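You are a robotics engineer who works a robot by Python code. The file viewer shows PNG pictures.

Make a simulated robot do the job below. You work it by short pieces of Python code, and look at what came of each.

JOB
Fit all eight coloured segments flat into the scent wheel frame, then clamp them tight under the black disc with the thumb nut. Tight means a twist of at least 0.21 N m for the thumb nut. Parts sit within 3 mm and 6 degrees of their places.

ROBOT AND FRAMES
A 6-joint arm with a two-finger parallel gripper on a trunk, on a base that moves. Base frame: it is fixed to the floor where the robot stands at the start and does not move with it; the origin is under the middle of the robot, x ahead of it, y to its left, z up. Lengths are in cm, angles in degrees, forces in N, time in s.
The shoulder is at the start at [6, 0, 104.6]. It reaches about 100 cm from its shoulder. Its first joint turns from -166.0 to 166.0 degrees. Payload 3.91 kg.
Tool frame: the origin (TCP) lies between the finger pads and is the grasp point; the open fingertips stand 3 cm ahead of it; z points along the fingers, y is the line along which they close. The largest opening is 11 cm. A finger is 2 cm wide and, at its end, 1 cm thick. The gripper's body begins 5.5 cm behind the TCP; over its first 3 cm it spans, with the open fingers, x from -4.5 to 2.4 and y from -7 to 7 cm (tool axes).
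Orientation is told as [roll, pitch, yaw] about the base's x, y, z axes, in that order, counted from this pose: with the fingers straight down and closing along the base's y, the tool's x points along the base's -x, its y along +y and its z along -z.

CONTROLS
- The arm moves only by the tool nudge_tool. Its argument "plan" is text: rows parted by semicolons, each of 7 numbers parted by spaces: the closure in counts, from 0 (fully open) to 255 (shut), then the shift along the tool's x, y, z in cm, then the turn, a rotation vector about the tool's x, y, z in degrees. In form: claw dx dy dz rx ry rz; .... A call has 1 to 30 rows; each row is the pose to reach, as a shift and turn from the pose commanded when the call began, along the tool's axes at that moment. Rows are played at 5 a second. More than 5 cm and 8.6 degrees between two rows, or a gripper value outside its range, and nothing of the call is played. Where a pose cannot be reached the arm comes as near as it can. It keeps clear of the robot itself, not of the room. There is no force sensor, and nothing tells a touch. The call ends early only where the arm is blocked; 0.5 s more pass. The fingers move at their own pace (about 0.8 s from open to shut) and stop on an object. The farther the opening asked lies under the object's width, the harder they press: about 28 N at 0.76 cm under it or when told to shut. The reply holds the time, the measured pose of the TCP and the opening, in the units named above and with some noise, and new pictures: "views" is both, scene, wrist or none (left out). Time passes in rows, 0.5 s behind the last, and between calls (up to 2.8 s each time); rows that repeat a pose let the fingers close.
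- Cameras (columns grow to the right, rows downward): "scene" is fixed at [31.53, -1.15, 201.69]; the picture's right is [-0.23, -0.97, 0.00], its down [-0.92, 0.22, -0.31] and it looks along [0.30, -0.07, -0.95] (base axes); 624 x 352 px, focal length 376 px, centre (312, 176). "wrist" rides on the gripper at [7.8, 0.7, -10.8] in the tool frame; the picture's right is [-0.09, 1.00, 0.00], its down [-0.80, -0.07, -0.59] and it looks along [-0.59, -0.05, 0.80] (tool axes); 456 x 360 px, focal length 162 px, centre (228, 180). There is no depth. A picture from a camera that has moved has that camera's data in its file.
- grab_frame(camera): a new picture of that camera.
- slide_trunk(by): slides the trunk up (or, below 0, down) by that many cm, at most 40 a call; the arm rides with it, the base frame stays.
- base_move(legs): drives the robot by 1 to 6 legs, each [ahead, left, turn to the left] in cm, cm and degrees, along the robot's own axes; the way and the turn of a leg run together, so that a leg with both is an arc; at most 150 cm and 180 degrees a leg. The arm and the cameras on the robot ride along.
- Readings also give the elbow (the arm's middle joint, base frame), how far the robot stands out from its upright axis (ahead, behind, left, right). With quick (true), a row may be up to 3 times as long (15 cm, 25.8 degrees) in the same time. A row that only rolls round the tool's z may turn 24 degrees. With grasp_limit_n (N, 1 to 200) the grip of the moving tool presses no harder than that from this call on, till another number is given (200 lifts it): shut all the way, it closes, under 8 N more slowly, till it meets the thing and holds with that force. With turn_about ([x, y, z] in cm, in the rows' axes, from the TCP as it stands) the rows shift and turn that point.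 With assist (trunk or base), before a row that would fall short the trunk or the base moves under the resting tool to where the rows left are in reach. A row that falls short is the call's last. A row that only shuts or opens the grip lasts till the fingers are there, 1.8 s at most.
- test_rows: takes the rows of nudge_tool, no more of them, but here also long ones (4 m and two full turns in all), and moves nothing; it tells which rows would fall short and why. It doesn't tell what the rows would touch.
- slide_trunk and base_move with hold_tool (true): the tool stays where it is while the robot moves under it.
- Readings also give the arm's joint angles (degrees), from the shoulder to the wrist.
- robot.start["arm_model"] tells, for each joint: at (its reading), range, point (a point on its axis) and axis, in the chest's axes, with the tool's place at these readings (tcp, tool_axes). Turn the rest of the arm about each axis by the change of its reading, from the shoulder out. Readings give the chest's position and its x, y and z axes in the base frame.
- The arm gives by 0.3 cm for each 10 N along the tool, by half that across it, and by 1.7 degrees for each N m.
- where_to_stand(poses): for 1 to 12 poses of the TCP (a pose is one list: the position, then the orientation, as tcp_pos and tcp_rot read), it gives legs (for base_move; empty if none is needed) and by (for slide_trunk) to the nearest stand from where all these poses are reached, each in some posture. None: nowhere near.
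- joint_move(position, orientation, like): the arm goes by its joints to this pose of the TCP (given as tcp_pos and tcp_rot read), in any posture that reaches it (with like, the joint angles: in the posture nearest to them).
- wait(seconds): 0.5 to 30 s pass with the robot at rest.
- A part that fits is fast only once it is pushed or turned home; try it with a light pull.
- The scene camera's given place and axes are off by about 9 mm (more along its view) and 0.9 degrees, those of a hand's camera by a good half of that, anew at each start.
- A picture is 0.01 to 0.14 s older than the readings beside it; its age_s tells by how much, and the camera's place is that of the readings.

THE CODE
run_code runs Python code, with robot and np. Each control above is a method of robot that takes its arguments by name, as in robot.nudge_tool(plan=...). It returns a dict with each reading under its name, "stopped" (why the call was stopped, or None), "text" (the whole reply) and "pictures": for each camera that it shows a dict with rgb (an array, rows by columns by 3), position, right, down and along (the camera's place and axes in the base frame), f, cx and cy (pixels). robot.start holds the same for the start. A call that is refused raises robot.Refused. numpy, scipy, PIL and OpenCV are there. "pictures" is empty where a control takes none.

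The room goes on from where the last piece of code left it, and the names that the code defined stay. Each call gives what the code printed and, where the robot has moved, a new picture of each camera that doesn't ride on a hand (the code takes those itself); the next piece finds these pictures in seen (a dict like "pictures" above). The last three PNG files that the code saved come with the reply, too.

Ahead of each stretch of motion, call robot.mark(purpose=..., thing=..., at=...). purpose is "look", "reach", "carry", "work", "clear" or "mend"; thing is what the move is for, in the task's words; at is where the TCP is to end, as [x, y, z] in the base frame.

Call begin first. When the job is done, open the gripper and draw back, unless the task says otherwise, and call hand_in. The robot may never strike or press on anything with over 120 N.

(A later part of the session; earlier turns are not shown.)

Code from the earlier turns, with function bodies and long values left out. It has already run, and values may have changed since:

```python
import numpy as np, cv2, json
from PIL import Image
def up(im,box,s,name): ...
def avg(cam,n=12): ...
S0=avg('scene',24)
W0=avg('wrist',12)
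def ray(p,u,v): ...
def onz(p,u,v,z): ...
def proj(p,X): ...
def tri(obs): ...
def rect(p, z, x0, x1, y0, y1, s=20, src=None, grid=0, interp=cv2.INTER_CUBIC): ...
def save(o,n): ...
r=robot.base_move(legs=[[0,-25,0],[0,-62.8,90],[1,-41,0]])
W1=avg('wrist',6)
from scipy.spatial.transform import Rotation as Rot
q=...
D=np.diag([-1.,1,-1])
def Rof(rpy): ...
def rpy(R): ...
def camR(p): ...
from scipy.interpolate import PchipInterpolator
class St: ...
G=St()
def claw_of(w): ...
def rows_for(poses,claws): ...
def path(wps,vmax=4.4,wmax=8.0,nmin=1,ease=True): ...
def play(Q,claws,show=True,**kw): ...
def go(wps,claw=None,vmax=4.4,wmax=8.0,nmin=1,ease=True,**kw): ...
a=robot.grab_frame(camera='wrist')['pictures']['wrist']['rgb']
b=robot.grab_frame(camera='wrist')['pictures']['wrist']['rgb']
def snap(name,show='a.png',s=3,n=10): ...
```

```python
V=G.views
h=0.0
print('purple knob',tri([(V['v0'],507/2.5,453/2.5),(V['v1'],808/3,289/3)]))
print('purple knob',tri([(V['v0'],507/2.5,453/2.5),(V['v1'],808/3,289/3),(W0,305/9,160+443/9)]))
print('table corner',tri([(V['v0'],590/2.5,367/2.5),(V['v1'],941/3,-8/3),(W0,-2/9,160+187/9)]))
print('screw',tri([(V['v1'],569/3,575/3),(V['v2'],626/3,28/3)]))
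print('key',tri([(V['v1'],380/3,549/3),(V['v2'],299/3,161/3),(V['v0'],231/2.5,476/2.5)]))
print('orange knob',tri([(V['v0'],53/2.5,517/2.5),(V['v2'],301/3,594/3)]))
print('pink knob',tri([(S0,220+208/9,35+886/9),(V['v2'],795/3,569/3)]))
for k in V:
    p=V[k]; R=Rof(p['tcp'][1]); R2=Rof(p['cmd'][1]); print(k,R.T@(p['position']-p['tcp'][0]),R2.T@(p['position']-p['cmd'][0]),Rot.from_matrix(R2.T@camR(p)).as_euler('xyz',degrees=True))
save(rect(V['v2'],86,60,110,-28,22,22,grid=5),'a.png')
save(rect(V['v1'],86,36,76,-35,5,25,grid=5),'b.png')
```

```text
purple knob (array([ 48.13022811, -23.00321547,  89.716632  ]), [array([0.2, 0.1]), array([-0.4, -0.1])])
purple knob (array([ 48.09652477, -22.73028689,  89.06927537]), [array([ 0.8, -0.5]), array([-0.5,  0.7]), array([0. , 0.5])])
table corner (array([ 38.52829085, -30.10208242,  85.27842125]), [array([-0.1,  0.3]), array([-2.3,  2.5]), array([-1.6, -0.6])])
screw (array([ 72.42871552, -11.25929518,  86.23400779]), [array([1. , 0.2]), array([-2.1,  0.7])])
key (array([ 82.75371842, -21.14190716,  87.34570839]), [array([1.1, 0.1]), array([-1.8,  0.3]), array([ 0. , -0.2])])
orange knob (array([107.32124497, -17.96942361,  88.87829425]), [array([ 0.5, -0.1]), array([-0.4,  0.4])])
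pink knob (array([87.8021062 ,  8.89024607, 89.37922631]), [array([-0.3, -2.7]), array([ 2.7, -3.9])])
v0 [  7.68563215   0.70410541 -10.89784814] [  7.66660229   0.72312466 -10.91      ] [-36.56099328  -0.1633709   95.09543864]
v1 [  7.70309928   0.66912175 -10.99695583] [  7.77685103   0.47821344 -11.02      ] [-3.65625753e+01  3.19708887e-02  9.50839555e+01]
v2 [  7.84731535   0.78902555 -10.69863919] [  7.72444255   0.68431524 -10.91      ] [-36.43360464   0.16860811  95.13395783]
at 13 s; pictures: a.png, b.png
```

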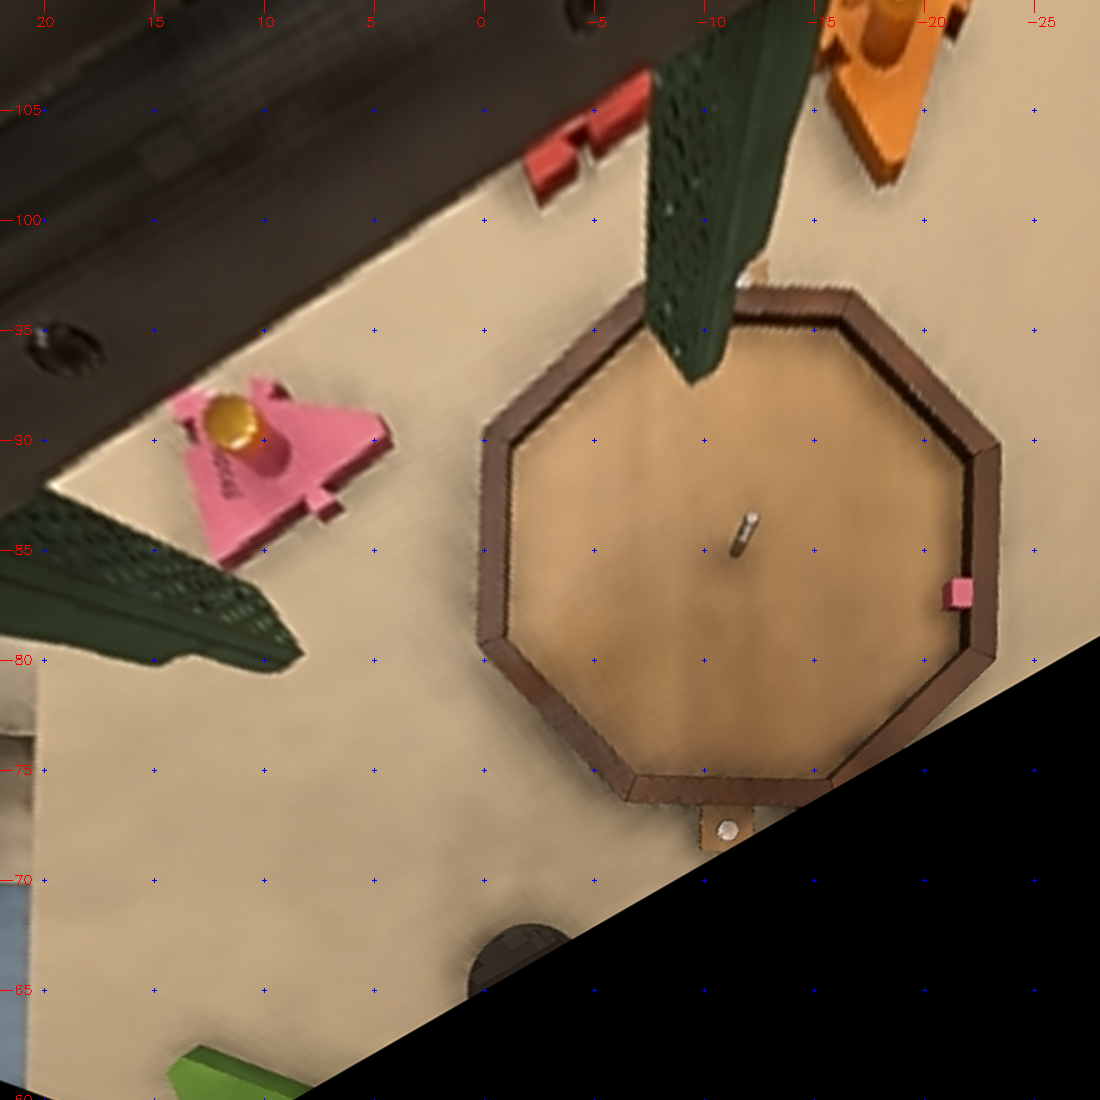

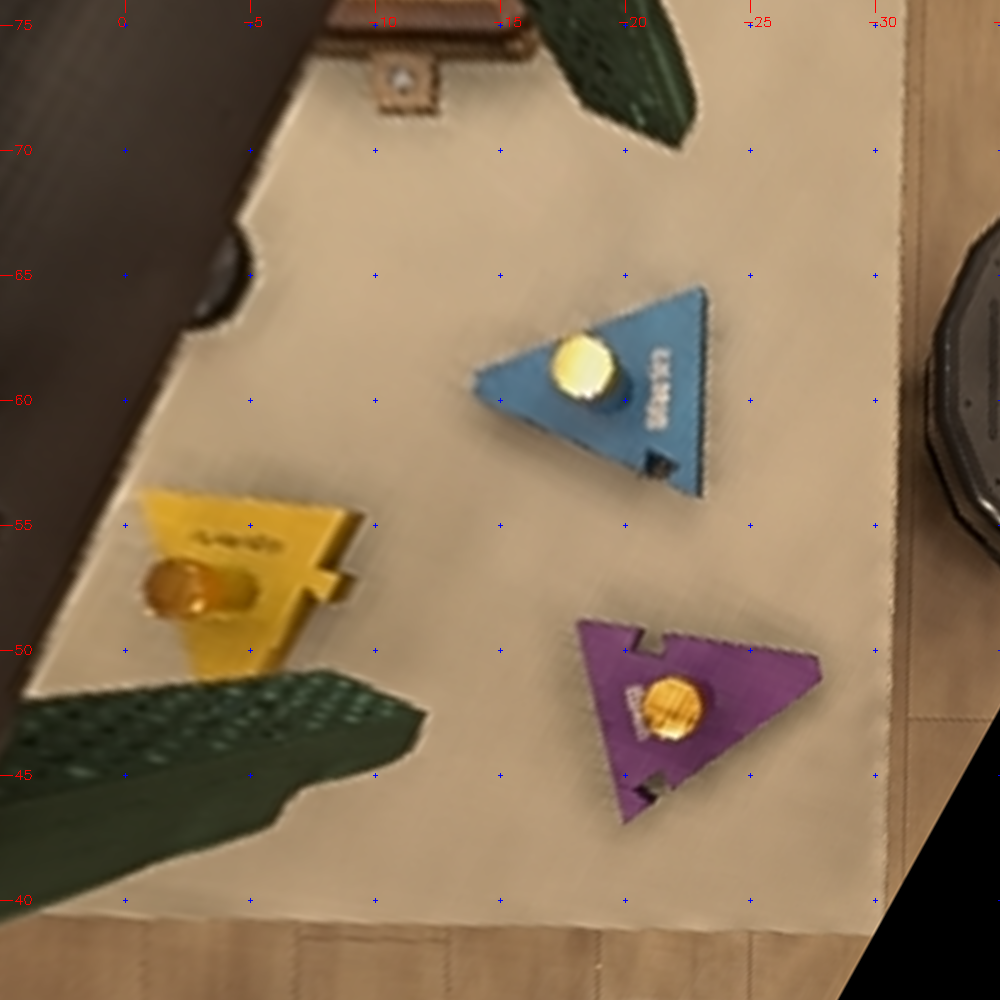

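```python
go([[88.3,9,95.5,10]],claw=claw_of(6))
p=snap('v3')
up(p['rgb'],(150,60,310,210),7,'b.png')
```

```text
cmd [88.3  9.  95.5] [ 0.  0. 10.] | got [88.49, 8.89, 95.62] [-0.1, 0.1, 9.8] open 6.05 j [0.5, 59.1, 0.0, 46.6, 0.1, 74.3, 79.2] t 14.8
["joints allow a turn about the tool's z of: [90.0, -250.0]"]
at 15 s; pictures: scene, a.png, b.png
```

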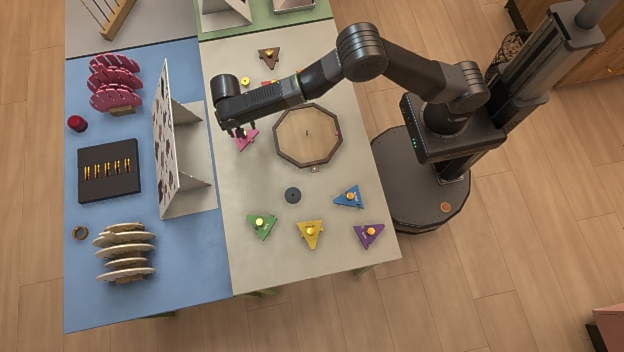

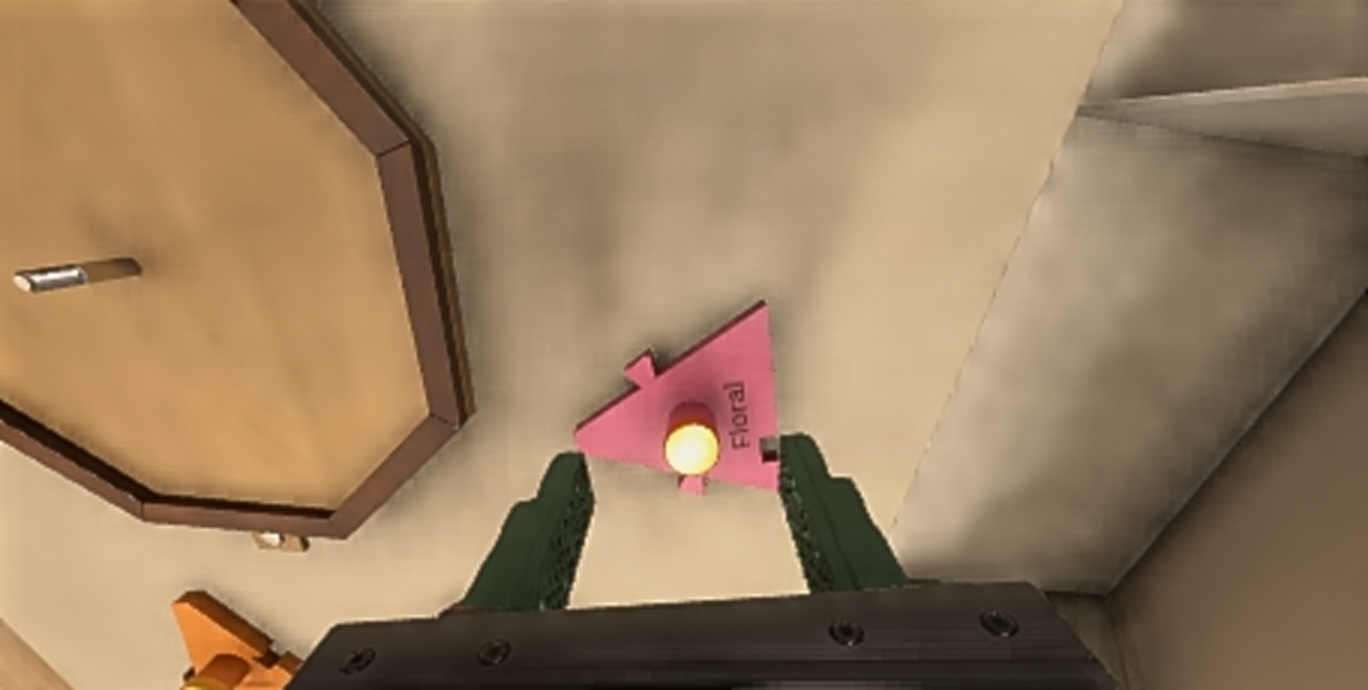

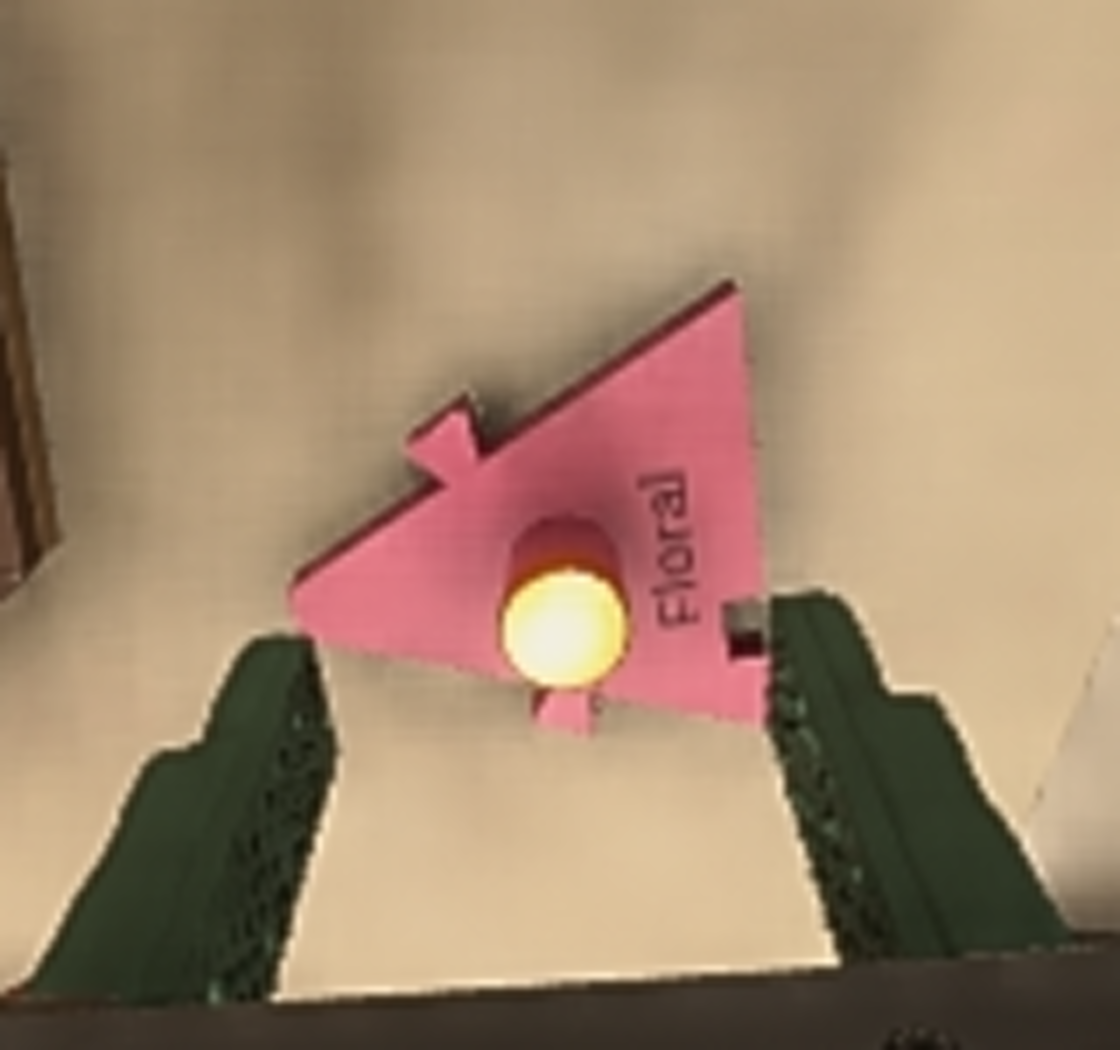

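```python
p=V['v3']
def z3(u,v): return (150+u/7,60+v/7)
for nm,uv in dict(outL=(740,290),outR=(768,724),tipL=(290,597),tipR=(305,635),t1=(410,448),t2=(463,406),t3=(482,462),t4=(447,486),n1=(768,597),n2=(724,602),n3=(728,660)).items():
    print(nm,onz(p,*z3(*uv),86.3).round(2))
print('knob',tri([(p,*z3(566,630)),(V['v2'],795/3,569/3)]))
print('outL',tri([(p,*z3(740,290)),(V['v2'],866/3,508/3)]))
print('post top',tri([(p,21/3,282/3),(V['v2'],490/3,346/3)]))
print('post bottom',tri([(p,132/3,267/3),(V['v2'],513/3,327/3)]))
print('rim corner',tri([(p,376/3,156/3),(V['v2'],724/3,364/3)]),tri([(p,429/3,414/3),(V['v2'],648/3,481/3)]))
up(V['v2']['rgb'],(140,135,190,185),14,'a.png');up(V['v2']['rgb'],(275,130,325,180),14,'b.png')
a=np.array(Image.open('a.png'));b=np.array(Image.open('b.png'));save(np.hstack([a,b]),'a.png')
up(p['rgb'],(0,70,60,115),16,'b.png')
save(rect(p,86.3,80,95,1,16,70,grid=1),'c.png')
```

```text
outL [84.14 11.85 86.3 ]
outR [92.21 13.93 86.3 ]
tipL [90.19  4.21 86.3 ]
tipR [90.98  4.47 86.3 ]
t1 [87.16  6.48 86.3 ]
t2 [86.36  7.39 86.3 ]
t3 [87.3   7.77 86.3 ]
t4 [87.78  7.16 86.3 ]
n1 [89.43 13.37 86.3 ]
n2 [89.6  12.55 86.3 ]
n3 [90.82 12.84 86.3 ]
knob (array([89.19212627,  9.43649848, 88.79432409]), [array([ 0.1, -0.3]), array([-0.1,  0.2])])
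outL (array([84.10631219, 11.81562155, 86.49390293]), [array([-0.,  0.]), array([ 0., -0.])])
post top (array([ 84.70119891, -11.36688292,  90.26857758]), [array([0., 0.]), array([ 0., -0.])])
post bottom (array([ 84.73474351, -11.3497388 ,  86.65572573]), [array([-0. , -0.2]), array([-0.1,  0.1])])
rim corner (array([80.78520162, -1.23908054, 87.3867925 ]), [array([-0. ,  0.1]), array([ 0.1, -0.1])]) (array([89.04912067, -1.4698409 , 87.34613777]), [array([ 0.1, -1.3]), array([-0.5,  0.8])])
at 15 s; pictures: a.png, b.png, c.png
```

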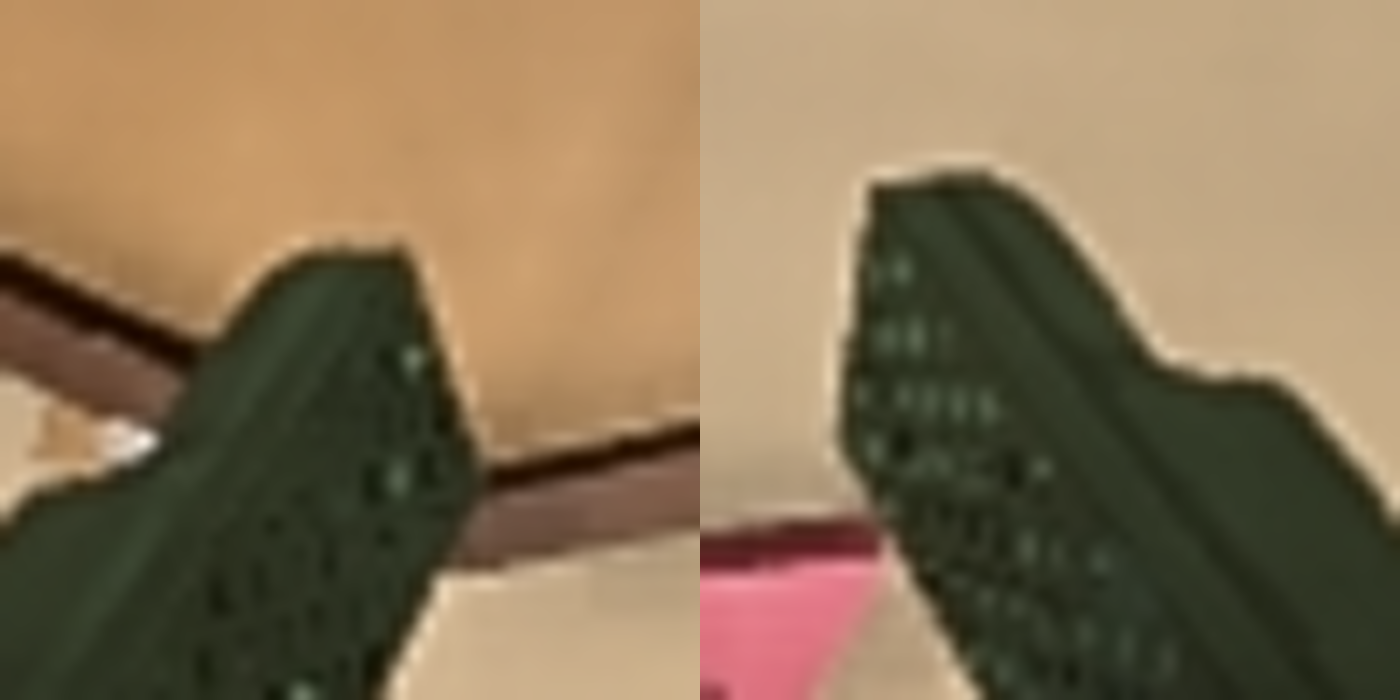

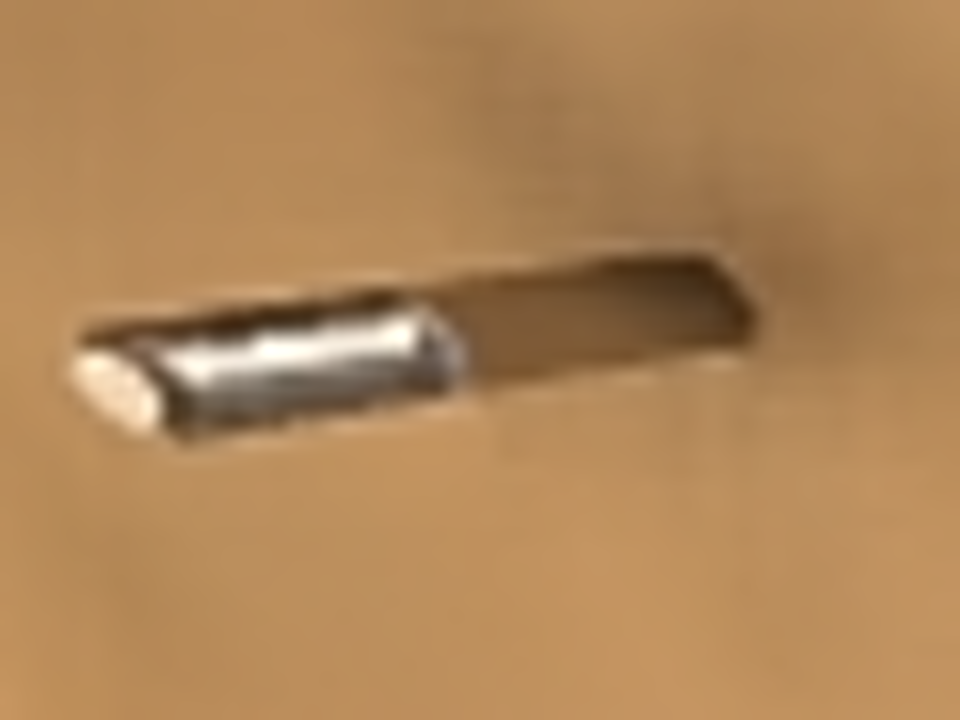

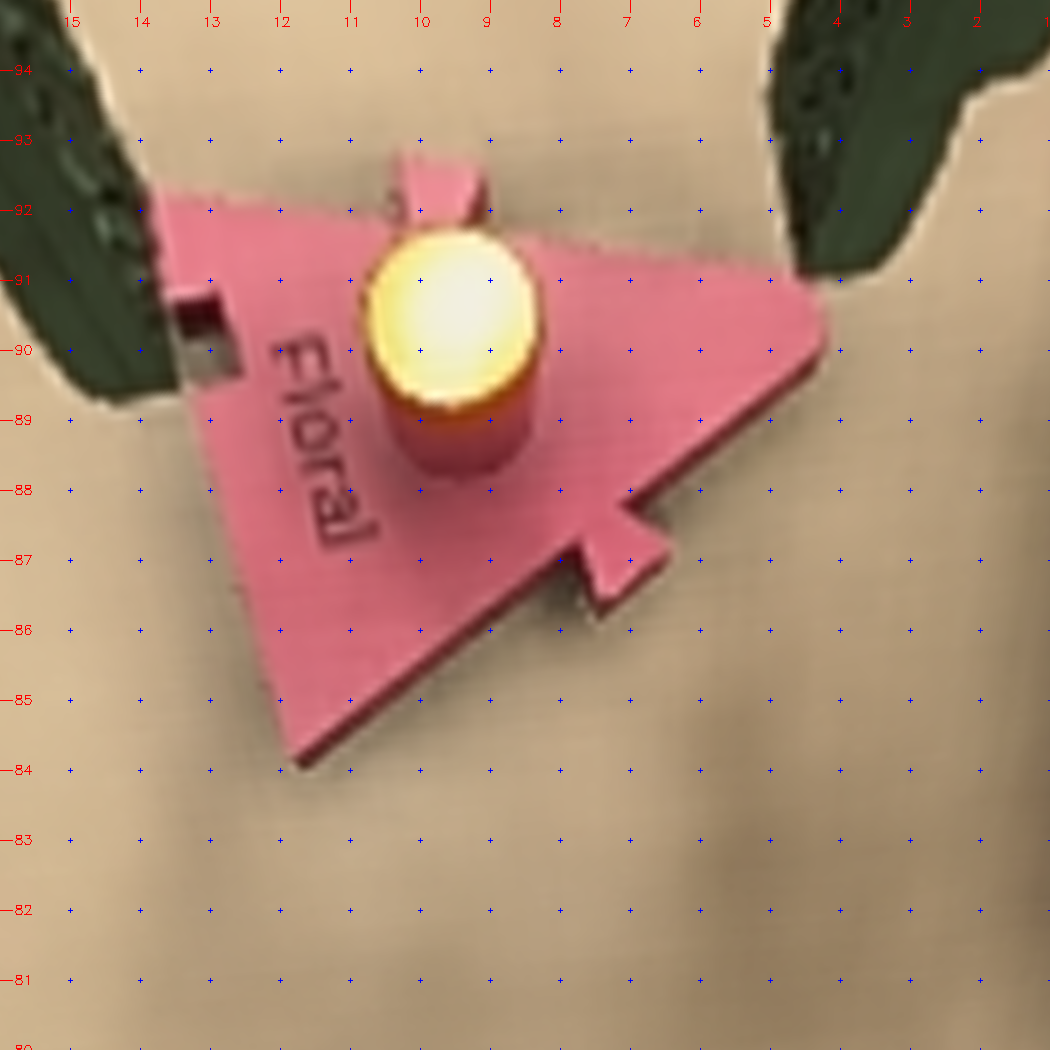

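```python
src = r'''
from scipy.optimize import least_squares
from scipy.ndimage import map_coordinates, gaussian_filter1d
C8,S8=np.cos(np.pi/8),np.sin(np.pi/8); T8=S8/C8
M0p=np.array([7.75,0.68,-10.85]); M0R=Rot.from_euler('xyz',[-36.55,0,95.1],degrees=True).as_matrix()
def rv(a): return cv2.Rodrigues(np.radians(np.asarray(a,float)))[0]
def rz(a):
    a=np.radians(a); c,s=np.cos(a),np.sin(a); return np.array([[c,-s,0],[s,c,0],[0,0,1.]])
def toolpose(P,k):
    v=G.views[k]
    if 'R0' not in v: v['R0']=Rof(v['cmd'][1])
    return v['cmd'][0]+[P.get(k+'.x',0),P.get(k+'.y',0),P.get(k+'.z',0)], rv([P.get(k+'.a',0),P.get(k+'.b',0),P.get(k+'.c',0)])@v['R0']
def cam(P,k):
    t,R=toolpose(P,k)
    Rc=R@rv([P['m.a'],P['m.b'],P['m.c']])@M0R
    return dict(position=t+R@(M0p+[P['m.x'],P['m.y'],P['m.z']]),right=Rc[:,0],down=Rc[:,1],along=Rc[:,2],f=P['f'],cx=P['cx'],cy=P['cy'],rgb=G.views[k]['rgb'])
def segpoly(P,c):
    Ro,Ri=P['Ro'],P['Ri']; pts=[]
    def feat(kind,s):
        if kind=='T': return [(s-P['tn'],0),(s-P['tw'],P['td']),(s+P['tw'],P['td']),(s+P['tn'],0)]
        return [(s-P['nn'],0),(s-P['nw'],-P['nd']),(s+P['nw'],-P['nd']),(s+P['nn'],0)]
    kl,kr=KIND[c]
    pts.append((Ri,-Ri*T8))
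    for s,d in feat(kr,P[c+'.sr']): pts.append((s*C8-d*S8,-s*S8-d*C8))
    pts.append((Ro,-Ro*T8))
    if c=='pink': pts+=[(Ro,P['kv']-P['knw']),(Ro-P['knd'],P['kv']-P['knw']),(Ro-P['knd'],P['kv']+P['knw']),(Ro,P['kv']+P['knw'])]
    pts.append((Ro,Ro*T8))
    for s,d in feat(kl,P[c+'.sl'])[::-1]: pts.append((s*C8-d*S8,s*S8+d*C8))
    pts.append((Ri,Ri*T8))
    return np.array(pts)-[P['Uk'],0]
def segpose(P,o,k):
    c,st=o.split(':')
    if st[0]=='h':   # held: pose in a z-up hand frame (x along the hand's yaw), knob axis at top face
        t,R=toolpose(P,k); Rh=R@D
        return t+Rh@[P[o+'.x'],P[o+'.y'],P[o+'.z']], Rh@rv([P.get(o+'.a',0),P.get(o+'.b',0),0])@rz(P[o+'.t'])
    z=(P['zt'] if st[0]=='t' else P['zf'])+P['th']+P.get(o+'.z',0)
    return np.array([P[o+'.x'],P[o+'.y'],z]), rv([P.get(o+'.a',0),P.get(o+'.b',0),0])@rz(P[o+'.t'])
NC=24; CIRC=np.stack([np.cos(np.arange(NC)*2*np.pi/NC),np.sin(np.arange(NC)*2*np.pi/NC)],1)
def L3(xy,z): return np.c_[xy,np.full(len(xy),z)]
OCT=np.stack([np.cos(np.radians(np.arange(8)*45-22.5)),np.sin(np.radians(np.arange(8)*45-22.5))],1)/C8
def loops(P,o,k):
    # list of (name, top loop, bottom loop); loops run with the solid on their left
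    if o=='frame':
        R=rz(P['F.t']); t=np.array([P['F.x'],P['F.y'],0]); W=lambda a:a@R.T+t
        A=P['Ai']; key=np.array([(A,P['kv']+P['kw']),(A-P['kd'],P['kv']+P['kw']),(A-P['kd'],P['kv']-P['kw']),(A,P['kv']-P['kw'])])
        return [('in',W(L3(OCT[::-1]*A,P['zr'])),W(L3(OCT[::-1]*A,P['zf']))),('out',W(L3(OCT*P['Ao'],P['zr'])),W(L3(OCT*P['Ao'],P['zt']))),
                ('key',W(L3(key,P['zk'])),W(L3(key,P['zf']))),('post',W(L3(CIRC*P['rp'],P['zp'])),W(L3(CIRC*P['rp'],P['zf'])))]
    if o.split(':')[0] in EXTRA: return EXTRA[o.split(':')[0]](P,o,k)
    t,R=segpose(P,o,k); q=segpoly(P,o.split(':')[0]); W=lambda a:a@R.T+t
    return [('plate',W(L3(q,0)),W(L3(q,-P['th']))),('knob',W(L3(CIRC*P['rk'],P['hk'])),W(L3(CIRC*P['rk'],0)))]
def gripmask(k):
    v=G.views[k]
    if 'gm' in v: return v['gm']
    f=cv2.GaussianBlur(v['rgb'].astype(np.float32),(0,0),0.7)
    m=((f[...,1]>f[...,0]*1.04)&(f.max(-1)<95)&(f[...,2]>0.45*f[...,1])&(f[...,2]<1.1*f[...,1])).astype(np.uint8)
    m[:135]=0; m[:,:100]=0; m[:,360:]=0
    m=cv2.morphologyEx(m,cv2.MORPH_CLOSE,np.ones((5,5),np.uint8))
    cv2.fillPoly(m,[np.array([(108,207),(345,193),(364,206),(373,228),(400,260),(440,320),(440,360),(25,360),(28,320),(85,243),(95,219)])],1)
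    m=cv2.dilate(m,np.ones((5,5),np.uint8)); m[:2]=1;m[:,:2]=1;m[:,-2:]=1
    v['gm']=m; return m
def fill(cm,top,bot,convex):
    m=np.zeros((360*2,456*2),np.uint8)
    if ((np.r_[top,bot]-cm['position'])@cm['along']).min()<1: return m
    a=((proj(cm,top)*2-0.5)*16).astype(np.int32); b=((proj(cm,bot)*2-0.5)*16).astype(np.int32)
    cv2.fillPoly(m,[a],1,shift=4)
    if convex is not None:
        for i in range(len(a)):
            j=(i+1)%len(a); cv2.fillConvexPoly(m,np.array([a[i],a[j],b[j],b[i]]),1,shift=4)
    return m
def measure(P,k,rng=2.5,step=2.0,only=None):
    v=G.views[k]; cm=cam(P,k); img=v['f32']; gm=gripmask(k); out={}
    LL={o:loops(P,o,k) for o in v['objs']}
    occ=[]
    for o,ls in LL.items():
        for nm,top,bot in ls:
            if nm in('in','out'): continue
            m=fill(cm,top,bot,True); occ.append((o,nm,top[:,2].mean(),cv2.dilate(m,np.ones((7,7),np.uint8))))
    ss=np.arange(-rng-1.5,rng+1.51,0.25); inr=np.abs(ss)<=rng
    for o,ls in LL.items():
        if only and o not in only: continue
        rec=[]
        infr=':p' in o
        for li,(nm,top,bot) in enumerate(ls):
            n=len(top)
            if ((top-cm['position'])@cm['along']).min()<2: continue
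            own=cv2.dilate(fill(cm,top,bot,None),np.ones((3,3),np.uint8)) if nm=='plate' else None
            rnd=n==NC
            for i in range(n):
                j=(i+1)%n
                if nm=='key' and i==3: continue
                e=top[j]-top[i]; no=np.array([e[1],-e[0],0]); no/=np.linalg.norm(no)+1e-9
                facing=(cm['position']-top[i])@no>0
                a,b=proj(cm,top[[i,j]]); a2,b2=proj(cm,bot[[i,j]]); ln=np.linalg.norm(b-a)
                nn=np.array([(b-a)[1],-(b-a)[0]])/(ln+1e-9)
                if nn@(proj(cm,(top[i]+top[j])/2+no*0.05)-proj(cm,(top[i]+top[j])/2))<0: nn=-nn
                wid=((a2+b2-a-b)/2)@nn
                for lev in (0,1):
                    if lev and (not facing or wid<2.2 or nm in('out','knob','post','key','nutk') or infr): continue
                    if not lev and facing and 0.35<wid<1.2 and not rnd: continue
                    if rnd: ts=np.array([0.0])
                    else:
                        if ln<4.0: continue
                        m=max(1,int((ln-3.5)/step)); ts=(1.75+(np.arange(m)+.5)/m*(ln-3.5))/ln
                    Lp=(top,bot)[lev]; X=Lp[i]+np.outer(ts,Lp[j]-Lp[i]); uv=proj(cm,X)
                    if lev: n_=np.array([(b2-a2)[1],-(b2-a2)[0]]); n_/=np.linalg.norm(n_); n_*=np.sign(n_@nn)
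                    elif rnd:
                        d_=proj(cm,top[j])-proj(cm,top[i-1]); n_=np.array([d_[1],-d_[0]])/np.linalg.norm(d_); n_*=np.sign(n_@nn)
                    else: n_=nn
                    ok=(uv[:,0]>3)&(uv[:,0]<453)&(uv[:,1]>3)&(uv[:,1]<300)
                    if not ok.any(): continue
                    ts,X,uv=ts[ok],X[ok],uv[ok]; iu=(uv*2).astype(int)
                    ok=gm[iu[:,1]//2,iu[:,0]//2]==0
                    for oo,n2,zz,mm in occ:
                        if oo==o and n2==nm: continue
                        if zz>X[0,2]+0.3 or (n2=='key' and nm=='in'): ok&=mm[iu[:,1],iu[:,0]]==0
                    if lev and own is not None: ok&=own[iu[:,1],iu[:,0]]==0
                    if not ok.any(): continue
                    ts,X,uv=ts[ok],X[ok],uv[ok]
                    tg=np.array([-n_[1],n_[0]]); prof=0
                    for dt in (-0.5,0.5):
                        pp=uv[:,None,:]+ss[None,:,None]*n_+dt*tg-0.5
                        prof=prof+cv2.remap(img,pp[...,0].astype(np.float32),pp[...,1].astype(np.float32),cv2.INTER_CUBIC,borderMode=cv2.BORDER_REPLICATE)/2
                    g=gaussian_filter1d(prof,1.6,axis=1,order=1)*4; gl=g@np.array([.3,.59,.11],np.float32)
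                    if lev: sc=gl
                    elif (facing and wid>=1.2 and nm in('plate','in','out','key')) or (infr and nm=='plate' and v.get('dark',1) and False): sc=-gl
                    else: sc=np.sqrt(gl**2+0.25*((g-gl[...,None])**2).sum(-1))
                    for t_,u_,s_ in zip(ts,uv,sc):
                        pk=np.where((s_[1:-1]>s_[:-2])&(s_[1:-1]>=s_[2:])&inr[1:-1]&(s_[1:-1]>5))[0]+1
                        if not len(pk): continue
                        b_=pk[np.argmax(s_[pk]*np.exp(-0.5*(ss[pk]/(0.7*rng))**2))]
                        d=ss[b_]+0.25*0.5*(s_[b_-1]-s_[b_+1])/(s_[b_-1]-2*s_[b_]+s_[b_+1])
                        rec.append((li,lev,i,j,t_,*(u_+d*n_),*n_,min(1,s_[b_]/15)*(0.5 if rnd else 1)))
        if rec:
            rec=np.array(rec); off=np.cumsum([0]+[2*len(l[1]) for l in ls]); nl=np.array([len(l[1]) for l in ls]); li=rec[:,0].astype(int)
            base=off[li]+rec[:,1].astype(int)*nl[li]
            out[o]=dict(i=base+rec[:,2].astype(int),j=base+rec[:,3].astype(int),t=rec[:,4:5],m=rec[:,5:7],n=rec[:,7:9],w=rec[:,9],li=li,lev=rec[:,1])
    return out
def eres(P,k,o,e,cm=None):
    cm=cm or cam(P,k); Vt=np.concatenate([x for l in loops(P,o,k) for x in l[1:]])
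    return ((proj(cm,Vt[e['i']]*(1-e['t'])+Vt[e['j']]*e['t'])-e['m'])*e['n']).sum(1)
class Tr(dict):
    def __getitem__(s,k): s.used.add(k); return dict.__getitem__(s,k)
    def get(s,k,d=None): s.used.add(k); return dict.get(s,k,d)
def vpri(k,sp=0.06,sr=0.12): return {k+'.'+a:(0,sp if a in'xyz' else sr) for a in 'xyzabc'}
def solve(P,views,free,rngs=(4,2.5,1.5),extra=None,sig=0.6,only=None,verbose=True,iters=4):
    # free: name -> (mean or None, sigma)
    for n in free: P.setdefault(n,0.0)
    names=list(free); idx={n:i for i,n in enumerate(names)}
    mu=np.array([P[n] if free[n][0] is None else free[n][0] for n in names]); sg=np.array([free[n][1] for n in names])
    for rng in rngs:
        E={k:measure(P,k,rng,only=only) for k in views}
        blocks=[((lambda Q,k=k,o=o,e=e:eres(Q,k,o,e)),e['w']/sig,True) for k in views for o,e in E[k].items()]
        for fn in (extra or []): blocks.append((fn,1.0,False))
        for it in range(iters):
            H=np.diag(1/sg**2); g=(np.array([P[n] for n in names])-mu)/sg**2
            for fn,w,rob in blocks:
                T=Tr(P); T.used=set(); r0=fn(T); us=[n for n in T.used if n in idx]
                if not us: continue
                J=np.empty((len(r0),len(us)))
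                for c,n in enumerate(us):
                    o_=P[n]; P[n]=o_+1e-3; J[:,c]=(fn(P)-r0)/1e-3; P[n]=o_
                ww=w**2*(1/(1+(r0/(0.25*rng))**2) if rob else np.ones(len(r0))); ii=[idx[n] for n in us]
                H[np.ix_(ii,ii)]+=J.T@(J*ww[:,None]); g[ii]+=J.T@(r0*ww)
            dx=-np.linalg.solve(H,g)
            for n,d in zip(names,dx): P[n]+=d
    sd=dict(zip(names,np.sqrt(np.diag(np.linalg.inv(H))))); G.E=E; G.sd=sd
    if verbose:
        for k in views: print(k,{o:(len(e['w']),round(float(np.median(np.abs(eres(P,k,o,e)))*1.48),2)) for o,e in E[k].items()})
    return sd
def show(P,names):
    print('; '.join(f"{n}={P[n]:.3f}"+(f"±{G.sd[n]:.3f}" if n in G.sd else '') for n in names))
def overlay(P,k,name='a.png',box=(0,0,456,230),s=3,pts=True):
    x0,y0,x1,y1=box; v=G.views[k]; cm=cam(P,k)
    im=np.ascontiguousarray(cv2.resize(v['rgb'][y0:y1,x0:x1],None,fx=s,fy=s,interpolation=cv2.INTER_CUBIC))
    cv=lambda uv:(((uv-[x0,y0])*s-0.5)*16).astype(np.int32)
    for o in v['objs']:
        for nm,top,bot in loops(P,o,k):
            if ((top-cm['position'])@cm['along']).min()<2: continue
            cv2.polylines(im,[cv(proj(cm,top))],True,(0,255,255),1,cv2.LINE_AA,4)
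    if pts and k in getattr(G,'E',{}):
        for o,e in G.E[k].items():
            for m,l in zip(cv(e['m']),e['lev']): cv2.circle(im,tuple(int(x) for x in m),20,(255,0,0) if not l else (0,0,255),-1,cv2.LINE_AA,4)
    if name: save(im,name)
    return im
'''
exec(src); EXTRA={}
KIND=dict(pink='TT',red='NN',yellow='TT',green='TN',blue='NN',brown='TT',purple='NN',orange='NT')
P={'m.'+a:0. for a in 'xyzabc'}
P.update(f=162.2,cx=228.,cy=180.,Ro=10.0,Ri=1.0,Uk=6.5,rk=1.08,hk=2.6,th=1.0,zt=85.4,zf=86.4,zr=87.4,zk=87.4,Ai=10.15,Ao=11.25,kv=-2.1,kw=0.5,kd=0.75,knw=0.62,knd=0.85,rp=0.3,zp=90.3,
         tn=0.38,tw=0.6,td=0.9,nn=0.5,nw=0.7,nd=0.95)
P.update({'F.x':84.7,'F.y':-11.35,'F.t':-91.3})
for c,(dl,dr) in dict(pink=(5.6,4.5),red=(2.6,5.6),yellow=(4.6,2.9),green=(1.6,4.2),blue=(5.6,1.7),brown=(3.1,6.0),purple=(1.6,2.9),orange=(4.2,1.6)).items():
    P[c+'.sl']=10.82-dl; P[c+'.sr']=10.82-dr
P['pink.sl']=5.0;P['pink.sr']=6.3
for c,(x,y,t) in dict(pink=(89.2,9.45,104.5),purple=(48,-22.6,103),blue=(60.4,-19.5,-90),yellow=(52.2,-5.1,-5),orange=(107.3,-17.7,7),red=(105,-4.4,106),green=(58.5,9.6,-138),brown=(118,-5,-3)).items():
    P.update({c+':t.x':x,c+':t.y':y,c+':t.t':t})
V['v1']['objs']=['frame','purple:t','blue:t','yellow:t'];V['v2']['objs']=['frame','pink:t','orange:t','green:t'];V['v3']['objs']=['frame','pink:t','orange:t']
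G.E={}
overlay(P,'v1','a.png');overlay(P,'v2','b.png');overlay(P,'v3','c.png')
```

```text
at 15 s; pictures: a.png, b.png, c.png
```

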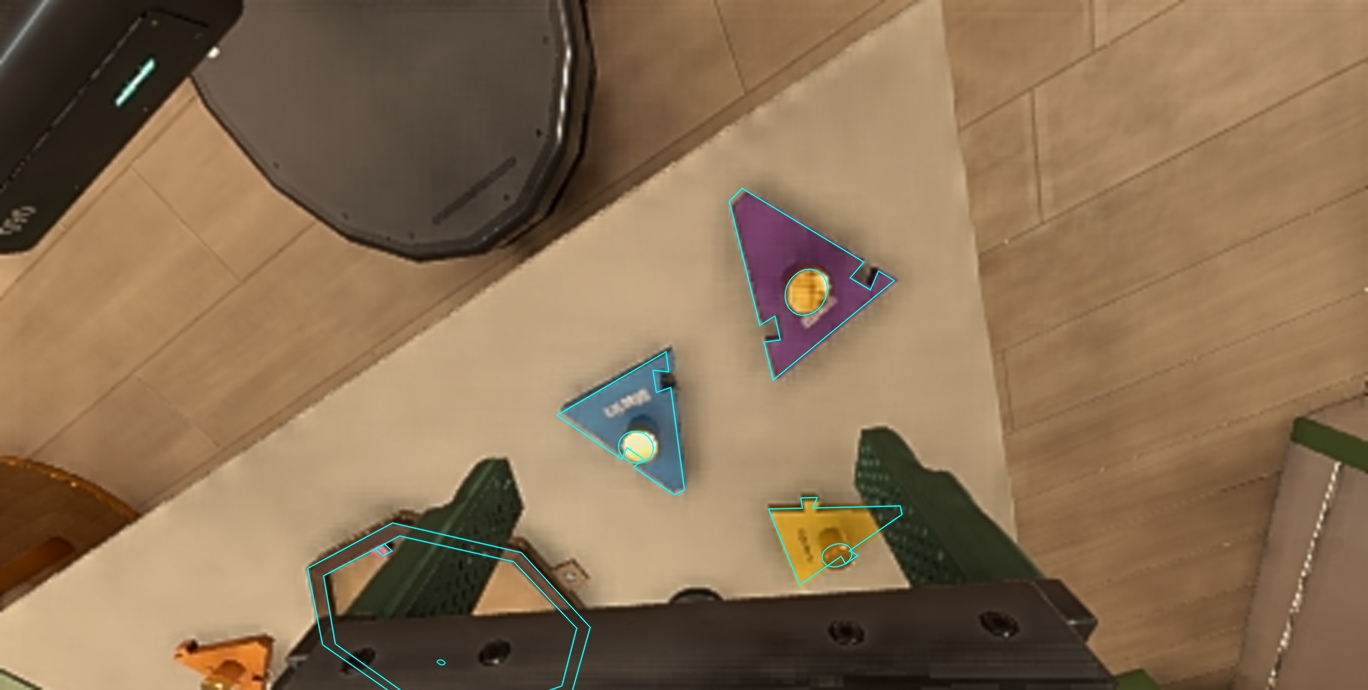

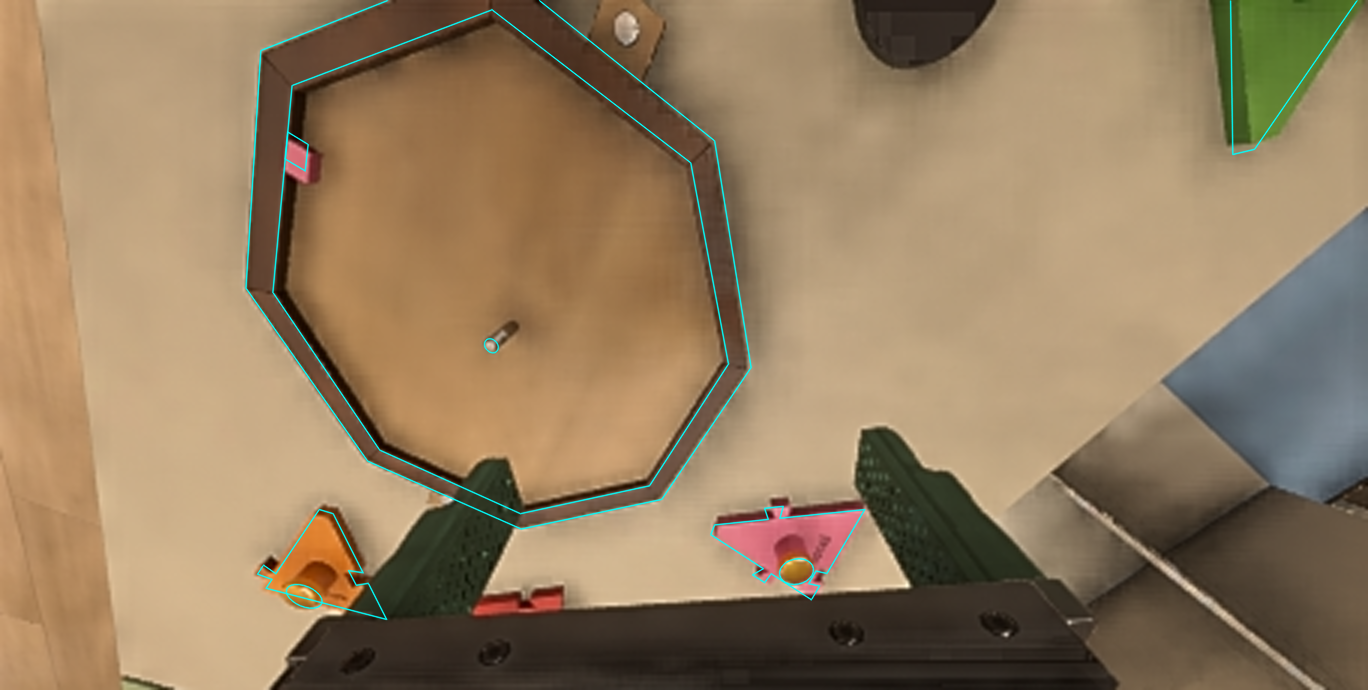

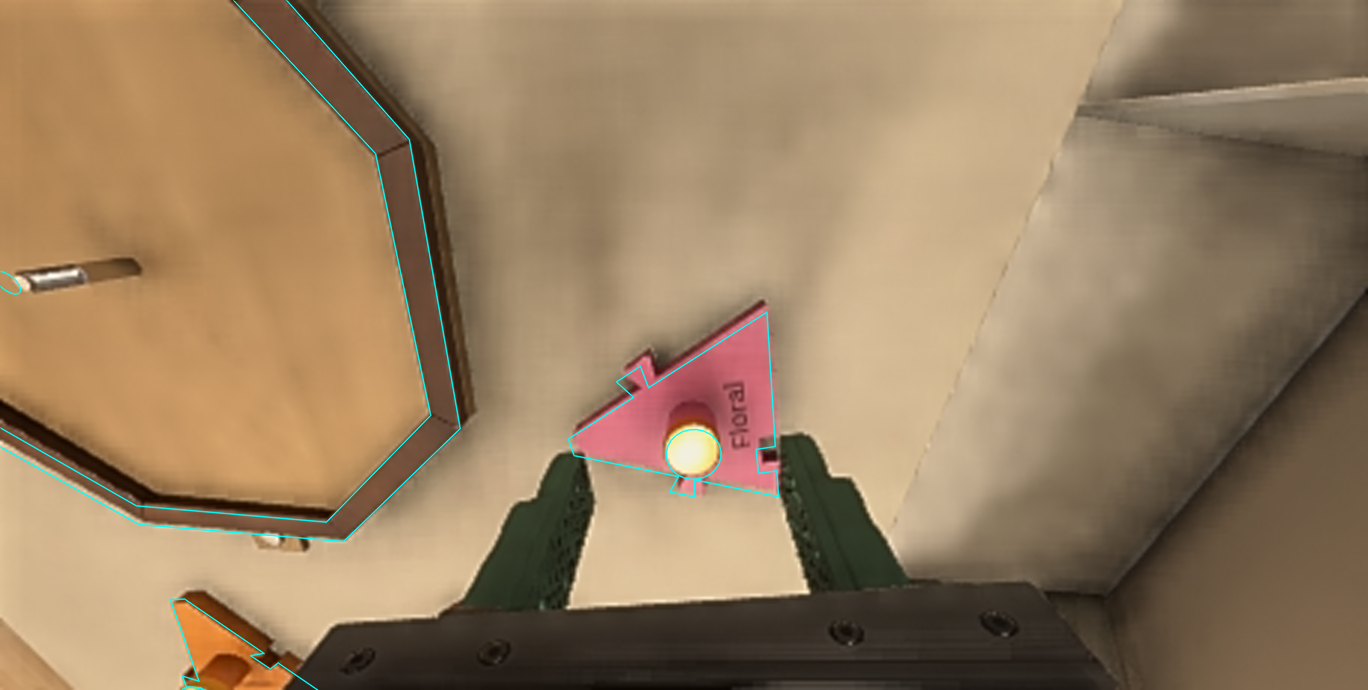

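```python
P.update(wx=0.9,ztip=3.0,dop=0.,kv=-1.75,Ri=1.15,kd=0.9); P['pink.sl']=5.25;P['pink.sr']=6.45
FT=[(11.01,1,-1,168.9,152.5),(11.01,-1,-1,174.6,168.9),(11.01,1,1,287.1,143.2),(11.01,-1,1,284.9,161.8),(6.05,1,-1,194,151),(6.05,-1,-1,198.6,167.9),(6.05,1,1,260.3,145.3),(6.05,-1,1,259.3,162.9)]
def toolcam(P):
    Rc=rv([P['m.a'],P['m.b'],P['m.c']])@M0R
    return dict(position=M0p+[P['m.x'],P['m.y'],P['m.z']],right=Rc[:,0],down=Rc[:,1],along=Rc[:,2],f=P['f'],cx=P['cx'],cy=P['cy'])
def fres(P):
    F=np.array(FT); X=np.c_[F[:,1]*P['wx'],F[:,2]*(F[:,0]+P['dop'])/2,np.full(len(F),P['ztip'])]
    return (proj(toolcam(P),X)-F[:,3:]).ravel()/0.5
print(fres(P).round(1))
def freeall(views):
    fr={'m.'+a:(0,0.35 if a in 'xyz' else 0.5) for a in 'xyzabc'}
    fr.update(wx=(0.9,0.2),ztip=(3,0.1),dop=(0,0.1))
    for n in 'Ro Ri Uk rk hk th zt zf zr zk Ai Ao kv kw kd knw knd rp zp tn tw td nn nw nd F.x F.y'.split(): fr[n]=(None,0.4)
    fr['F.t']=(None,3)
    for k in views:
        fr.update(vpri(k))
        for o in V[k]['objs']:
            if o=='frame' or o.split(':')[0] in EXTRA: continue
            c,st=o.split(':'); fr[c+'.sl']=(None,0.3); fr[c+'.sr']=(None,0.3)
            fr[o+'.x']=(None,1);fr[o+'.y']=(None,1);fr[o+'.t']=(None,5)
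            if st[0]=='h': fr[o+'.z']=(None,0.3); fr[o+'.a']=(0,0.7); fr[o+'.b']=(0,0.7)
    return fr
vs=['v1','v2','v3']; fr=freeall(vs)
sd=solve(P,vs,fr,rngs=(4,3,2,1.5),extra=[fres])
show(P,fr); print(fres(P).round(1))
overlay(P,'v1','a.png',(170,50,320,210),6);overlay(P,'v2','b.png');overlay(P,'v3','c.png',(170,85,280,180),10)
```

```text
[ 2.1  6.4  1.3  4.9 -0.6  6.  -0.8  2.5  3.   5.2  1.2  3.3 -1.2  6.2
 -0.2  4.2]
v1 {'frame': (54, 0.11), 'purple:t': (77, 0.13), 'blue:t': (62, 0.11), 'yellow:t': (66, 0.14)}
v2 {'frame': (538, 0.17), 'pink:t': (84, 0.19), 'orange:t': (63, 0.19), 'green:t': (76, 0.15)}
v3 {'frame': (408, 0.13), 'pink:t': (137, 0.16), 'orange:t': (70, 0.16)}
m.x=-0.249±0.063; m.y=0.095±0.035; m.z=-0.079±0.119; m.a=0.299±0.096; m.b=0.143±0.124; m.c=0.020±0.132; wx=0.950±0.020; ztip=3.021±0.090; dop=0.086±0.065; Ro=9.931±0.043; Ri=1.176±0.039; Uk=6.372±0.044; rk=1.054±0.021; hk=2.584±0.042; th=1.124±0.019; zt=85.552±0.128; zf=86.616±0.119; zr=87.416±0.118; zk=87.383±0.178; Ai=10.044±0.027; Ao=11.243±0.031; kv=-1.809±0.045; kw=0.611±0.038; kd=0.783±0.083; knw=0.622±0.053; knd=0.792±0.072; rp=0.183±0.019; zp=90.166±0.119; tn=0.351±0.131; tw=0.660±0.132; td=0.911±0.035; nn=0.465±0.288; nw=0.665±0.288; nd=0.912±0.057; F.x=84.953±0.065; F.y=-11.342±0.057; F.t=-91.313±0.159; v1.x=0.002±0.057; v1.y=-0.018±0.057; v1.z=-0.010±0.055; v1.a=-0.003±0.113; v1.b=0.045±0.098; v1.c=-0.032±0.110; purple.sl=9.046±0.095; purple.sr=7.786±0.092; purple:t.x=48.025±0.085; purple:t.y=-22.525±0.099; purple:t.t=103.447±0.384; blue.sl=5.220±0.300; blue.sr=8.973±0.090; blue:t.x=60.169±0.071; blue:t.y=-19.357±0.086; blue:t.t=-91.616±0.478; yellow.sl=6.220±0.300; yellow.sr=7.777±0.157; yellow:t.x=52.335±0.088; yellow:t.y=-4.851±0.115; yellow:t.t=-5.813±0.706; v2.x=-0.021±0.043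; v2.y=0.000±0.043; v2.z=-0.033±0.046; v2.a=0.082±0.093; v2.b=0.030±0.093; v2.c=0.066±0.089; pink.sl=5.341±0.048; pink.sr=6.535±0.073; pink:t.x=89.144±0.079; pink:t.y=9.412±0.065; pink:t.t=105.439±0.236; orange.sl=6.572±0.128; orange.sr=9.040±0.130; orange:t.x=107.542±0.128; orange:t.y=-17.831±0.101; orange:t.t=6.827±0.577; green.sl=9.220±0.300; green.sr=6.620±0.300; green:t.x=58.660±0.106; green:t.y=9.656±0.107; green:t.t=-133.437±0.372; v3.x=0.013±0.049; v3.y=0.016±0.051; v3.z=0.038±0.044; v3.a=-0.120±0.088; v3.b=0.003±0.100; v3.c=-0.067±0.089
[-0.1  0.4 -0.2  1.1  0.3  0.  -0.2 -1.   0.9 -0.7 -0.3 -0.4 -0.8  0.2
  0.2  0.6]
at 15 s; pictures: a.png, b.png, c.png
```

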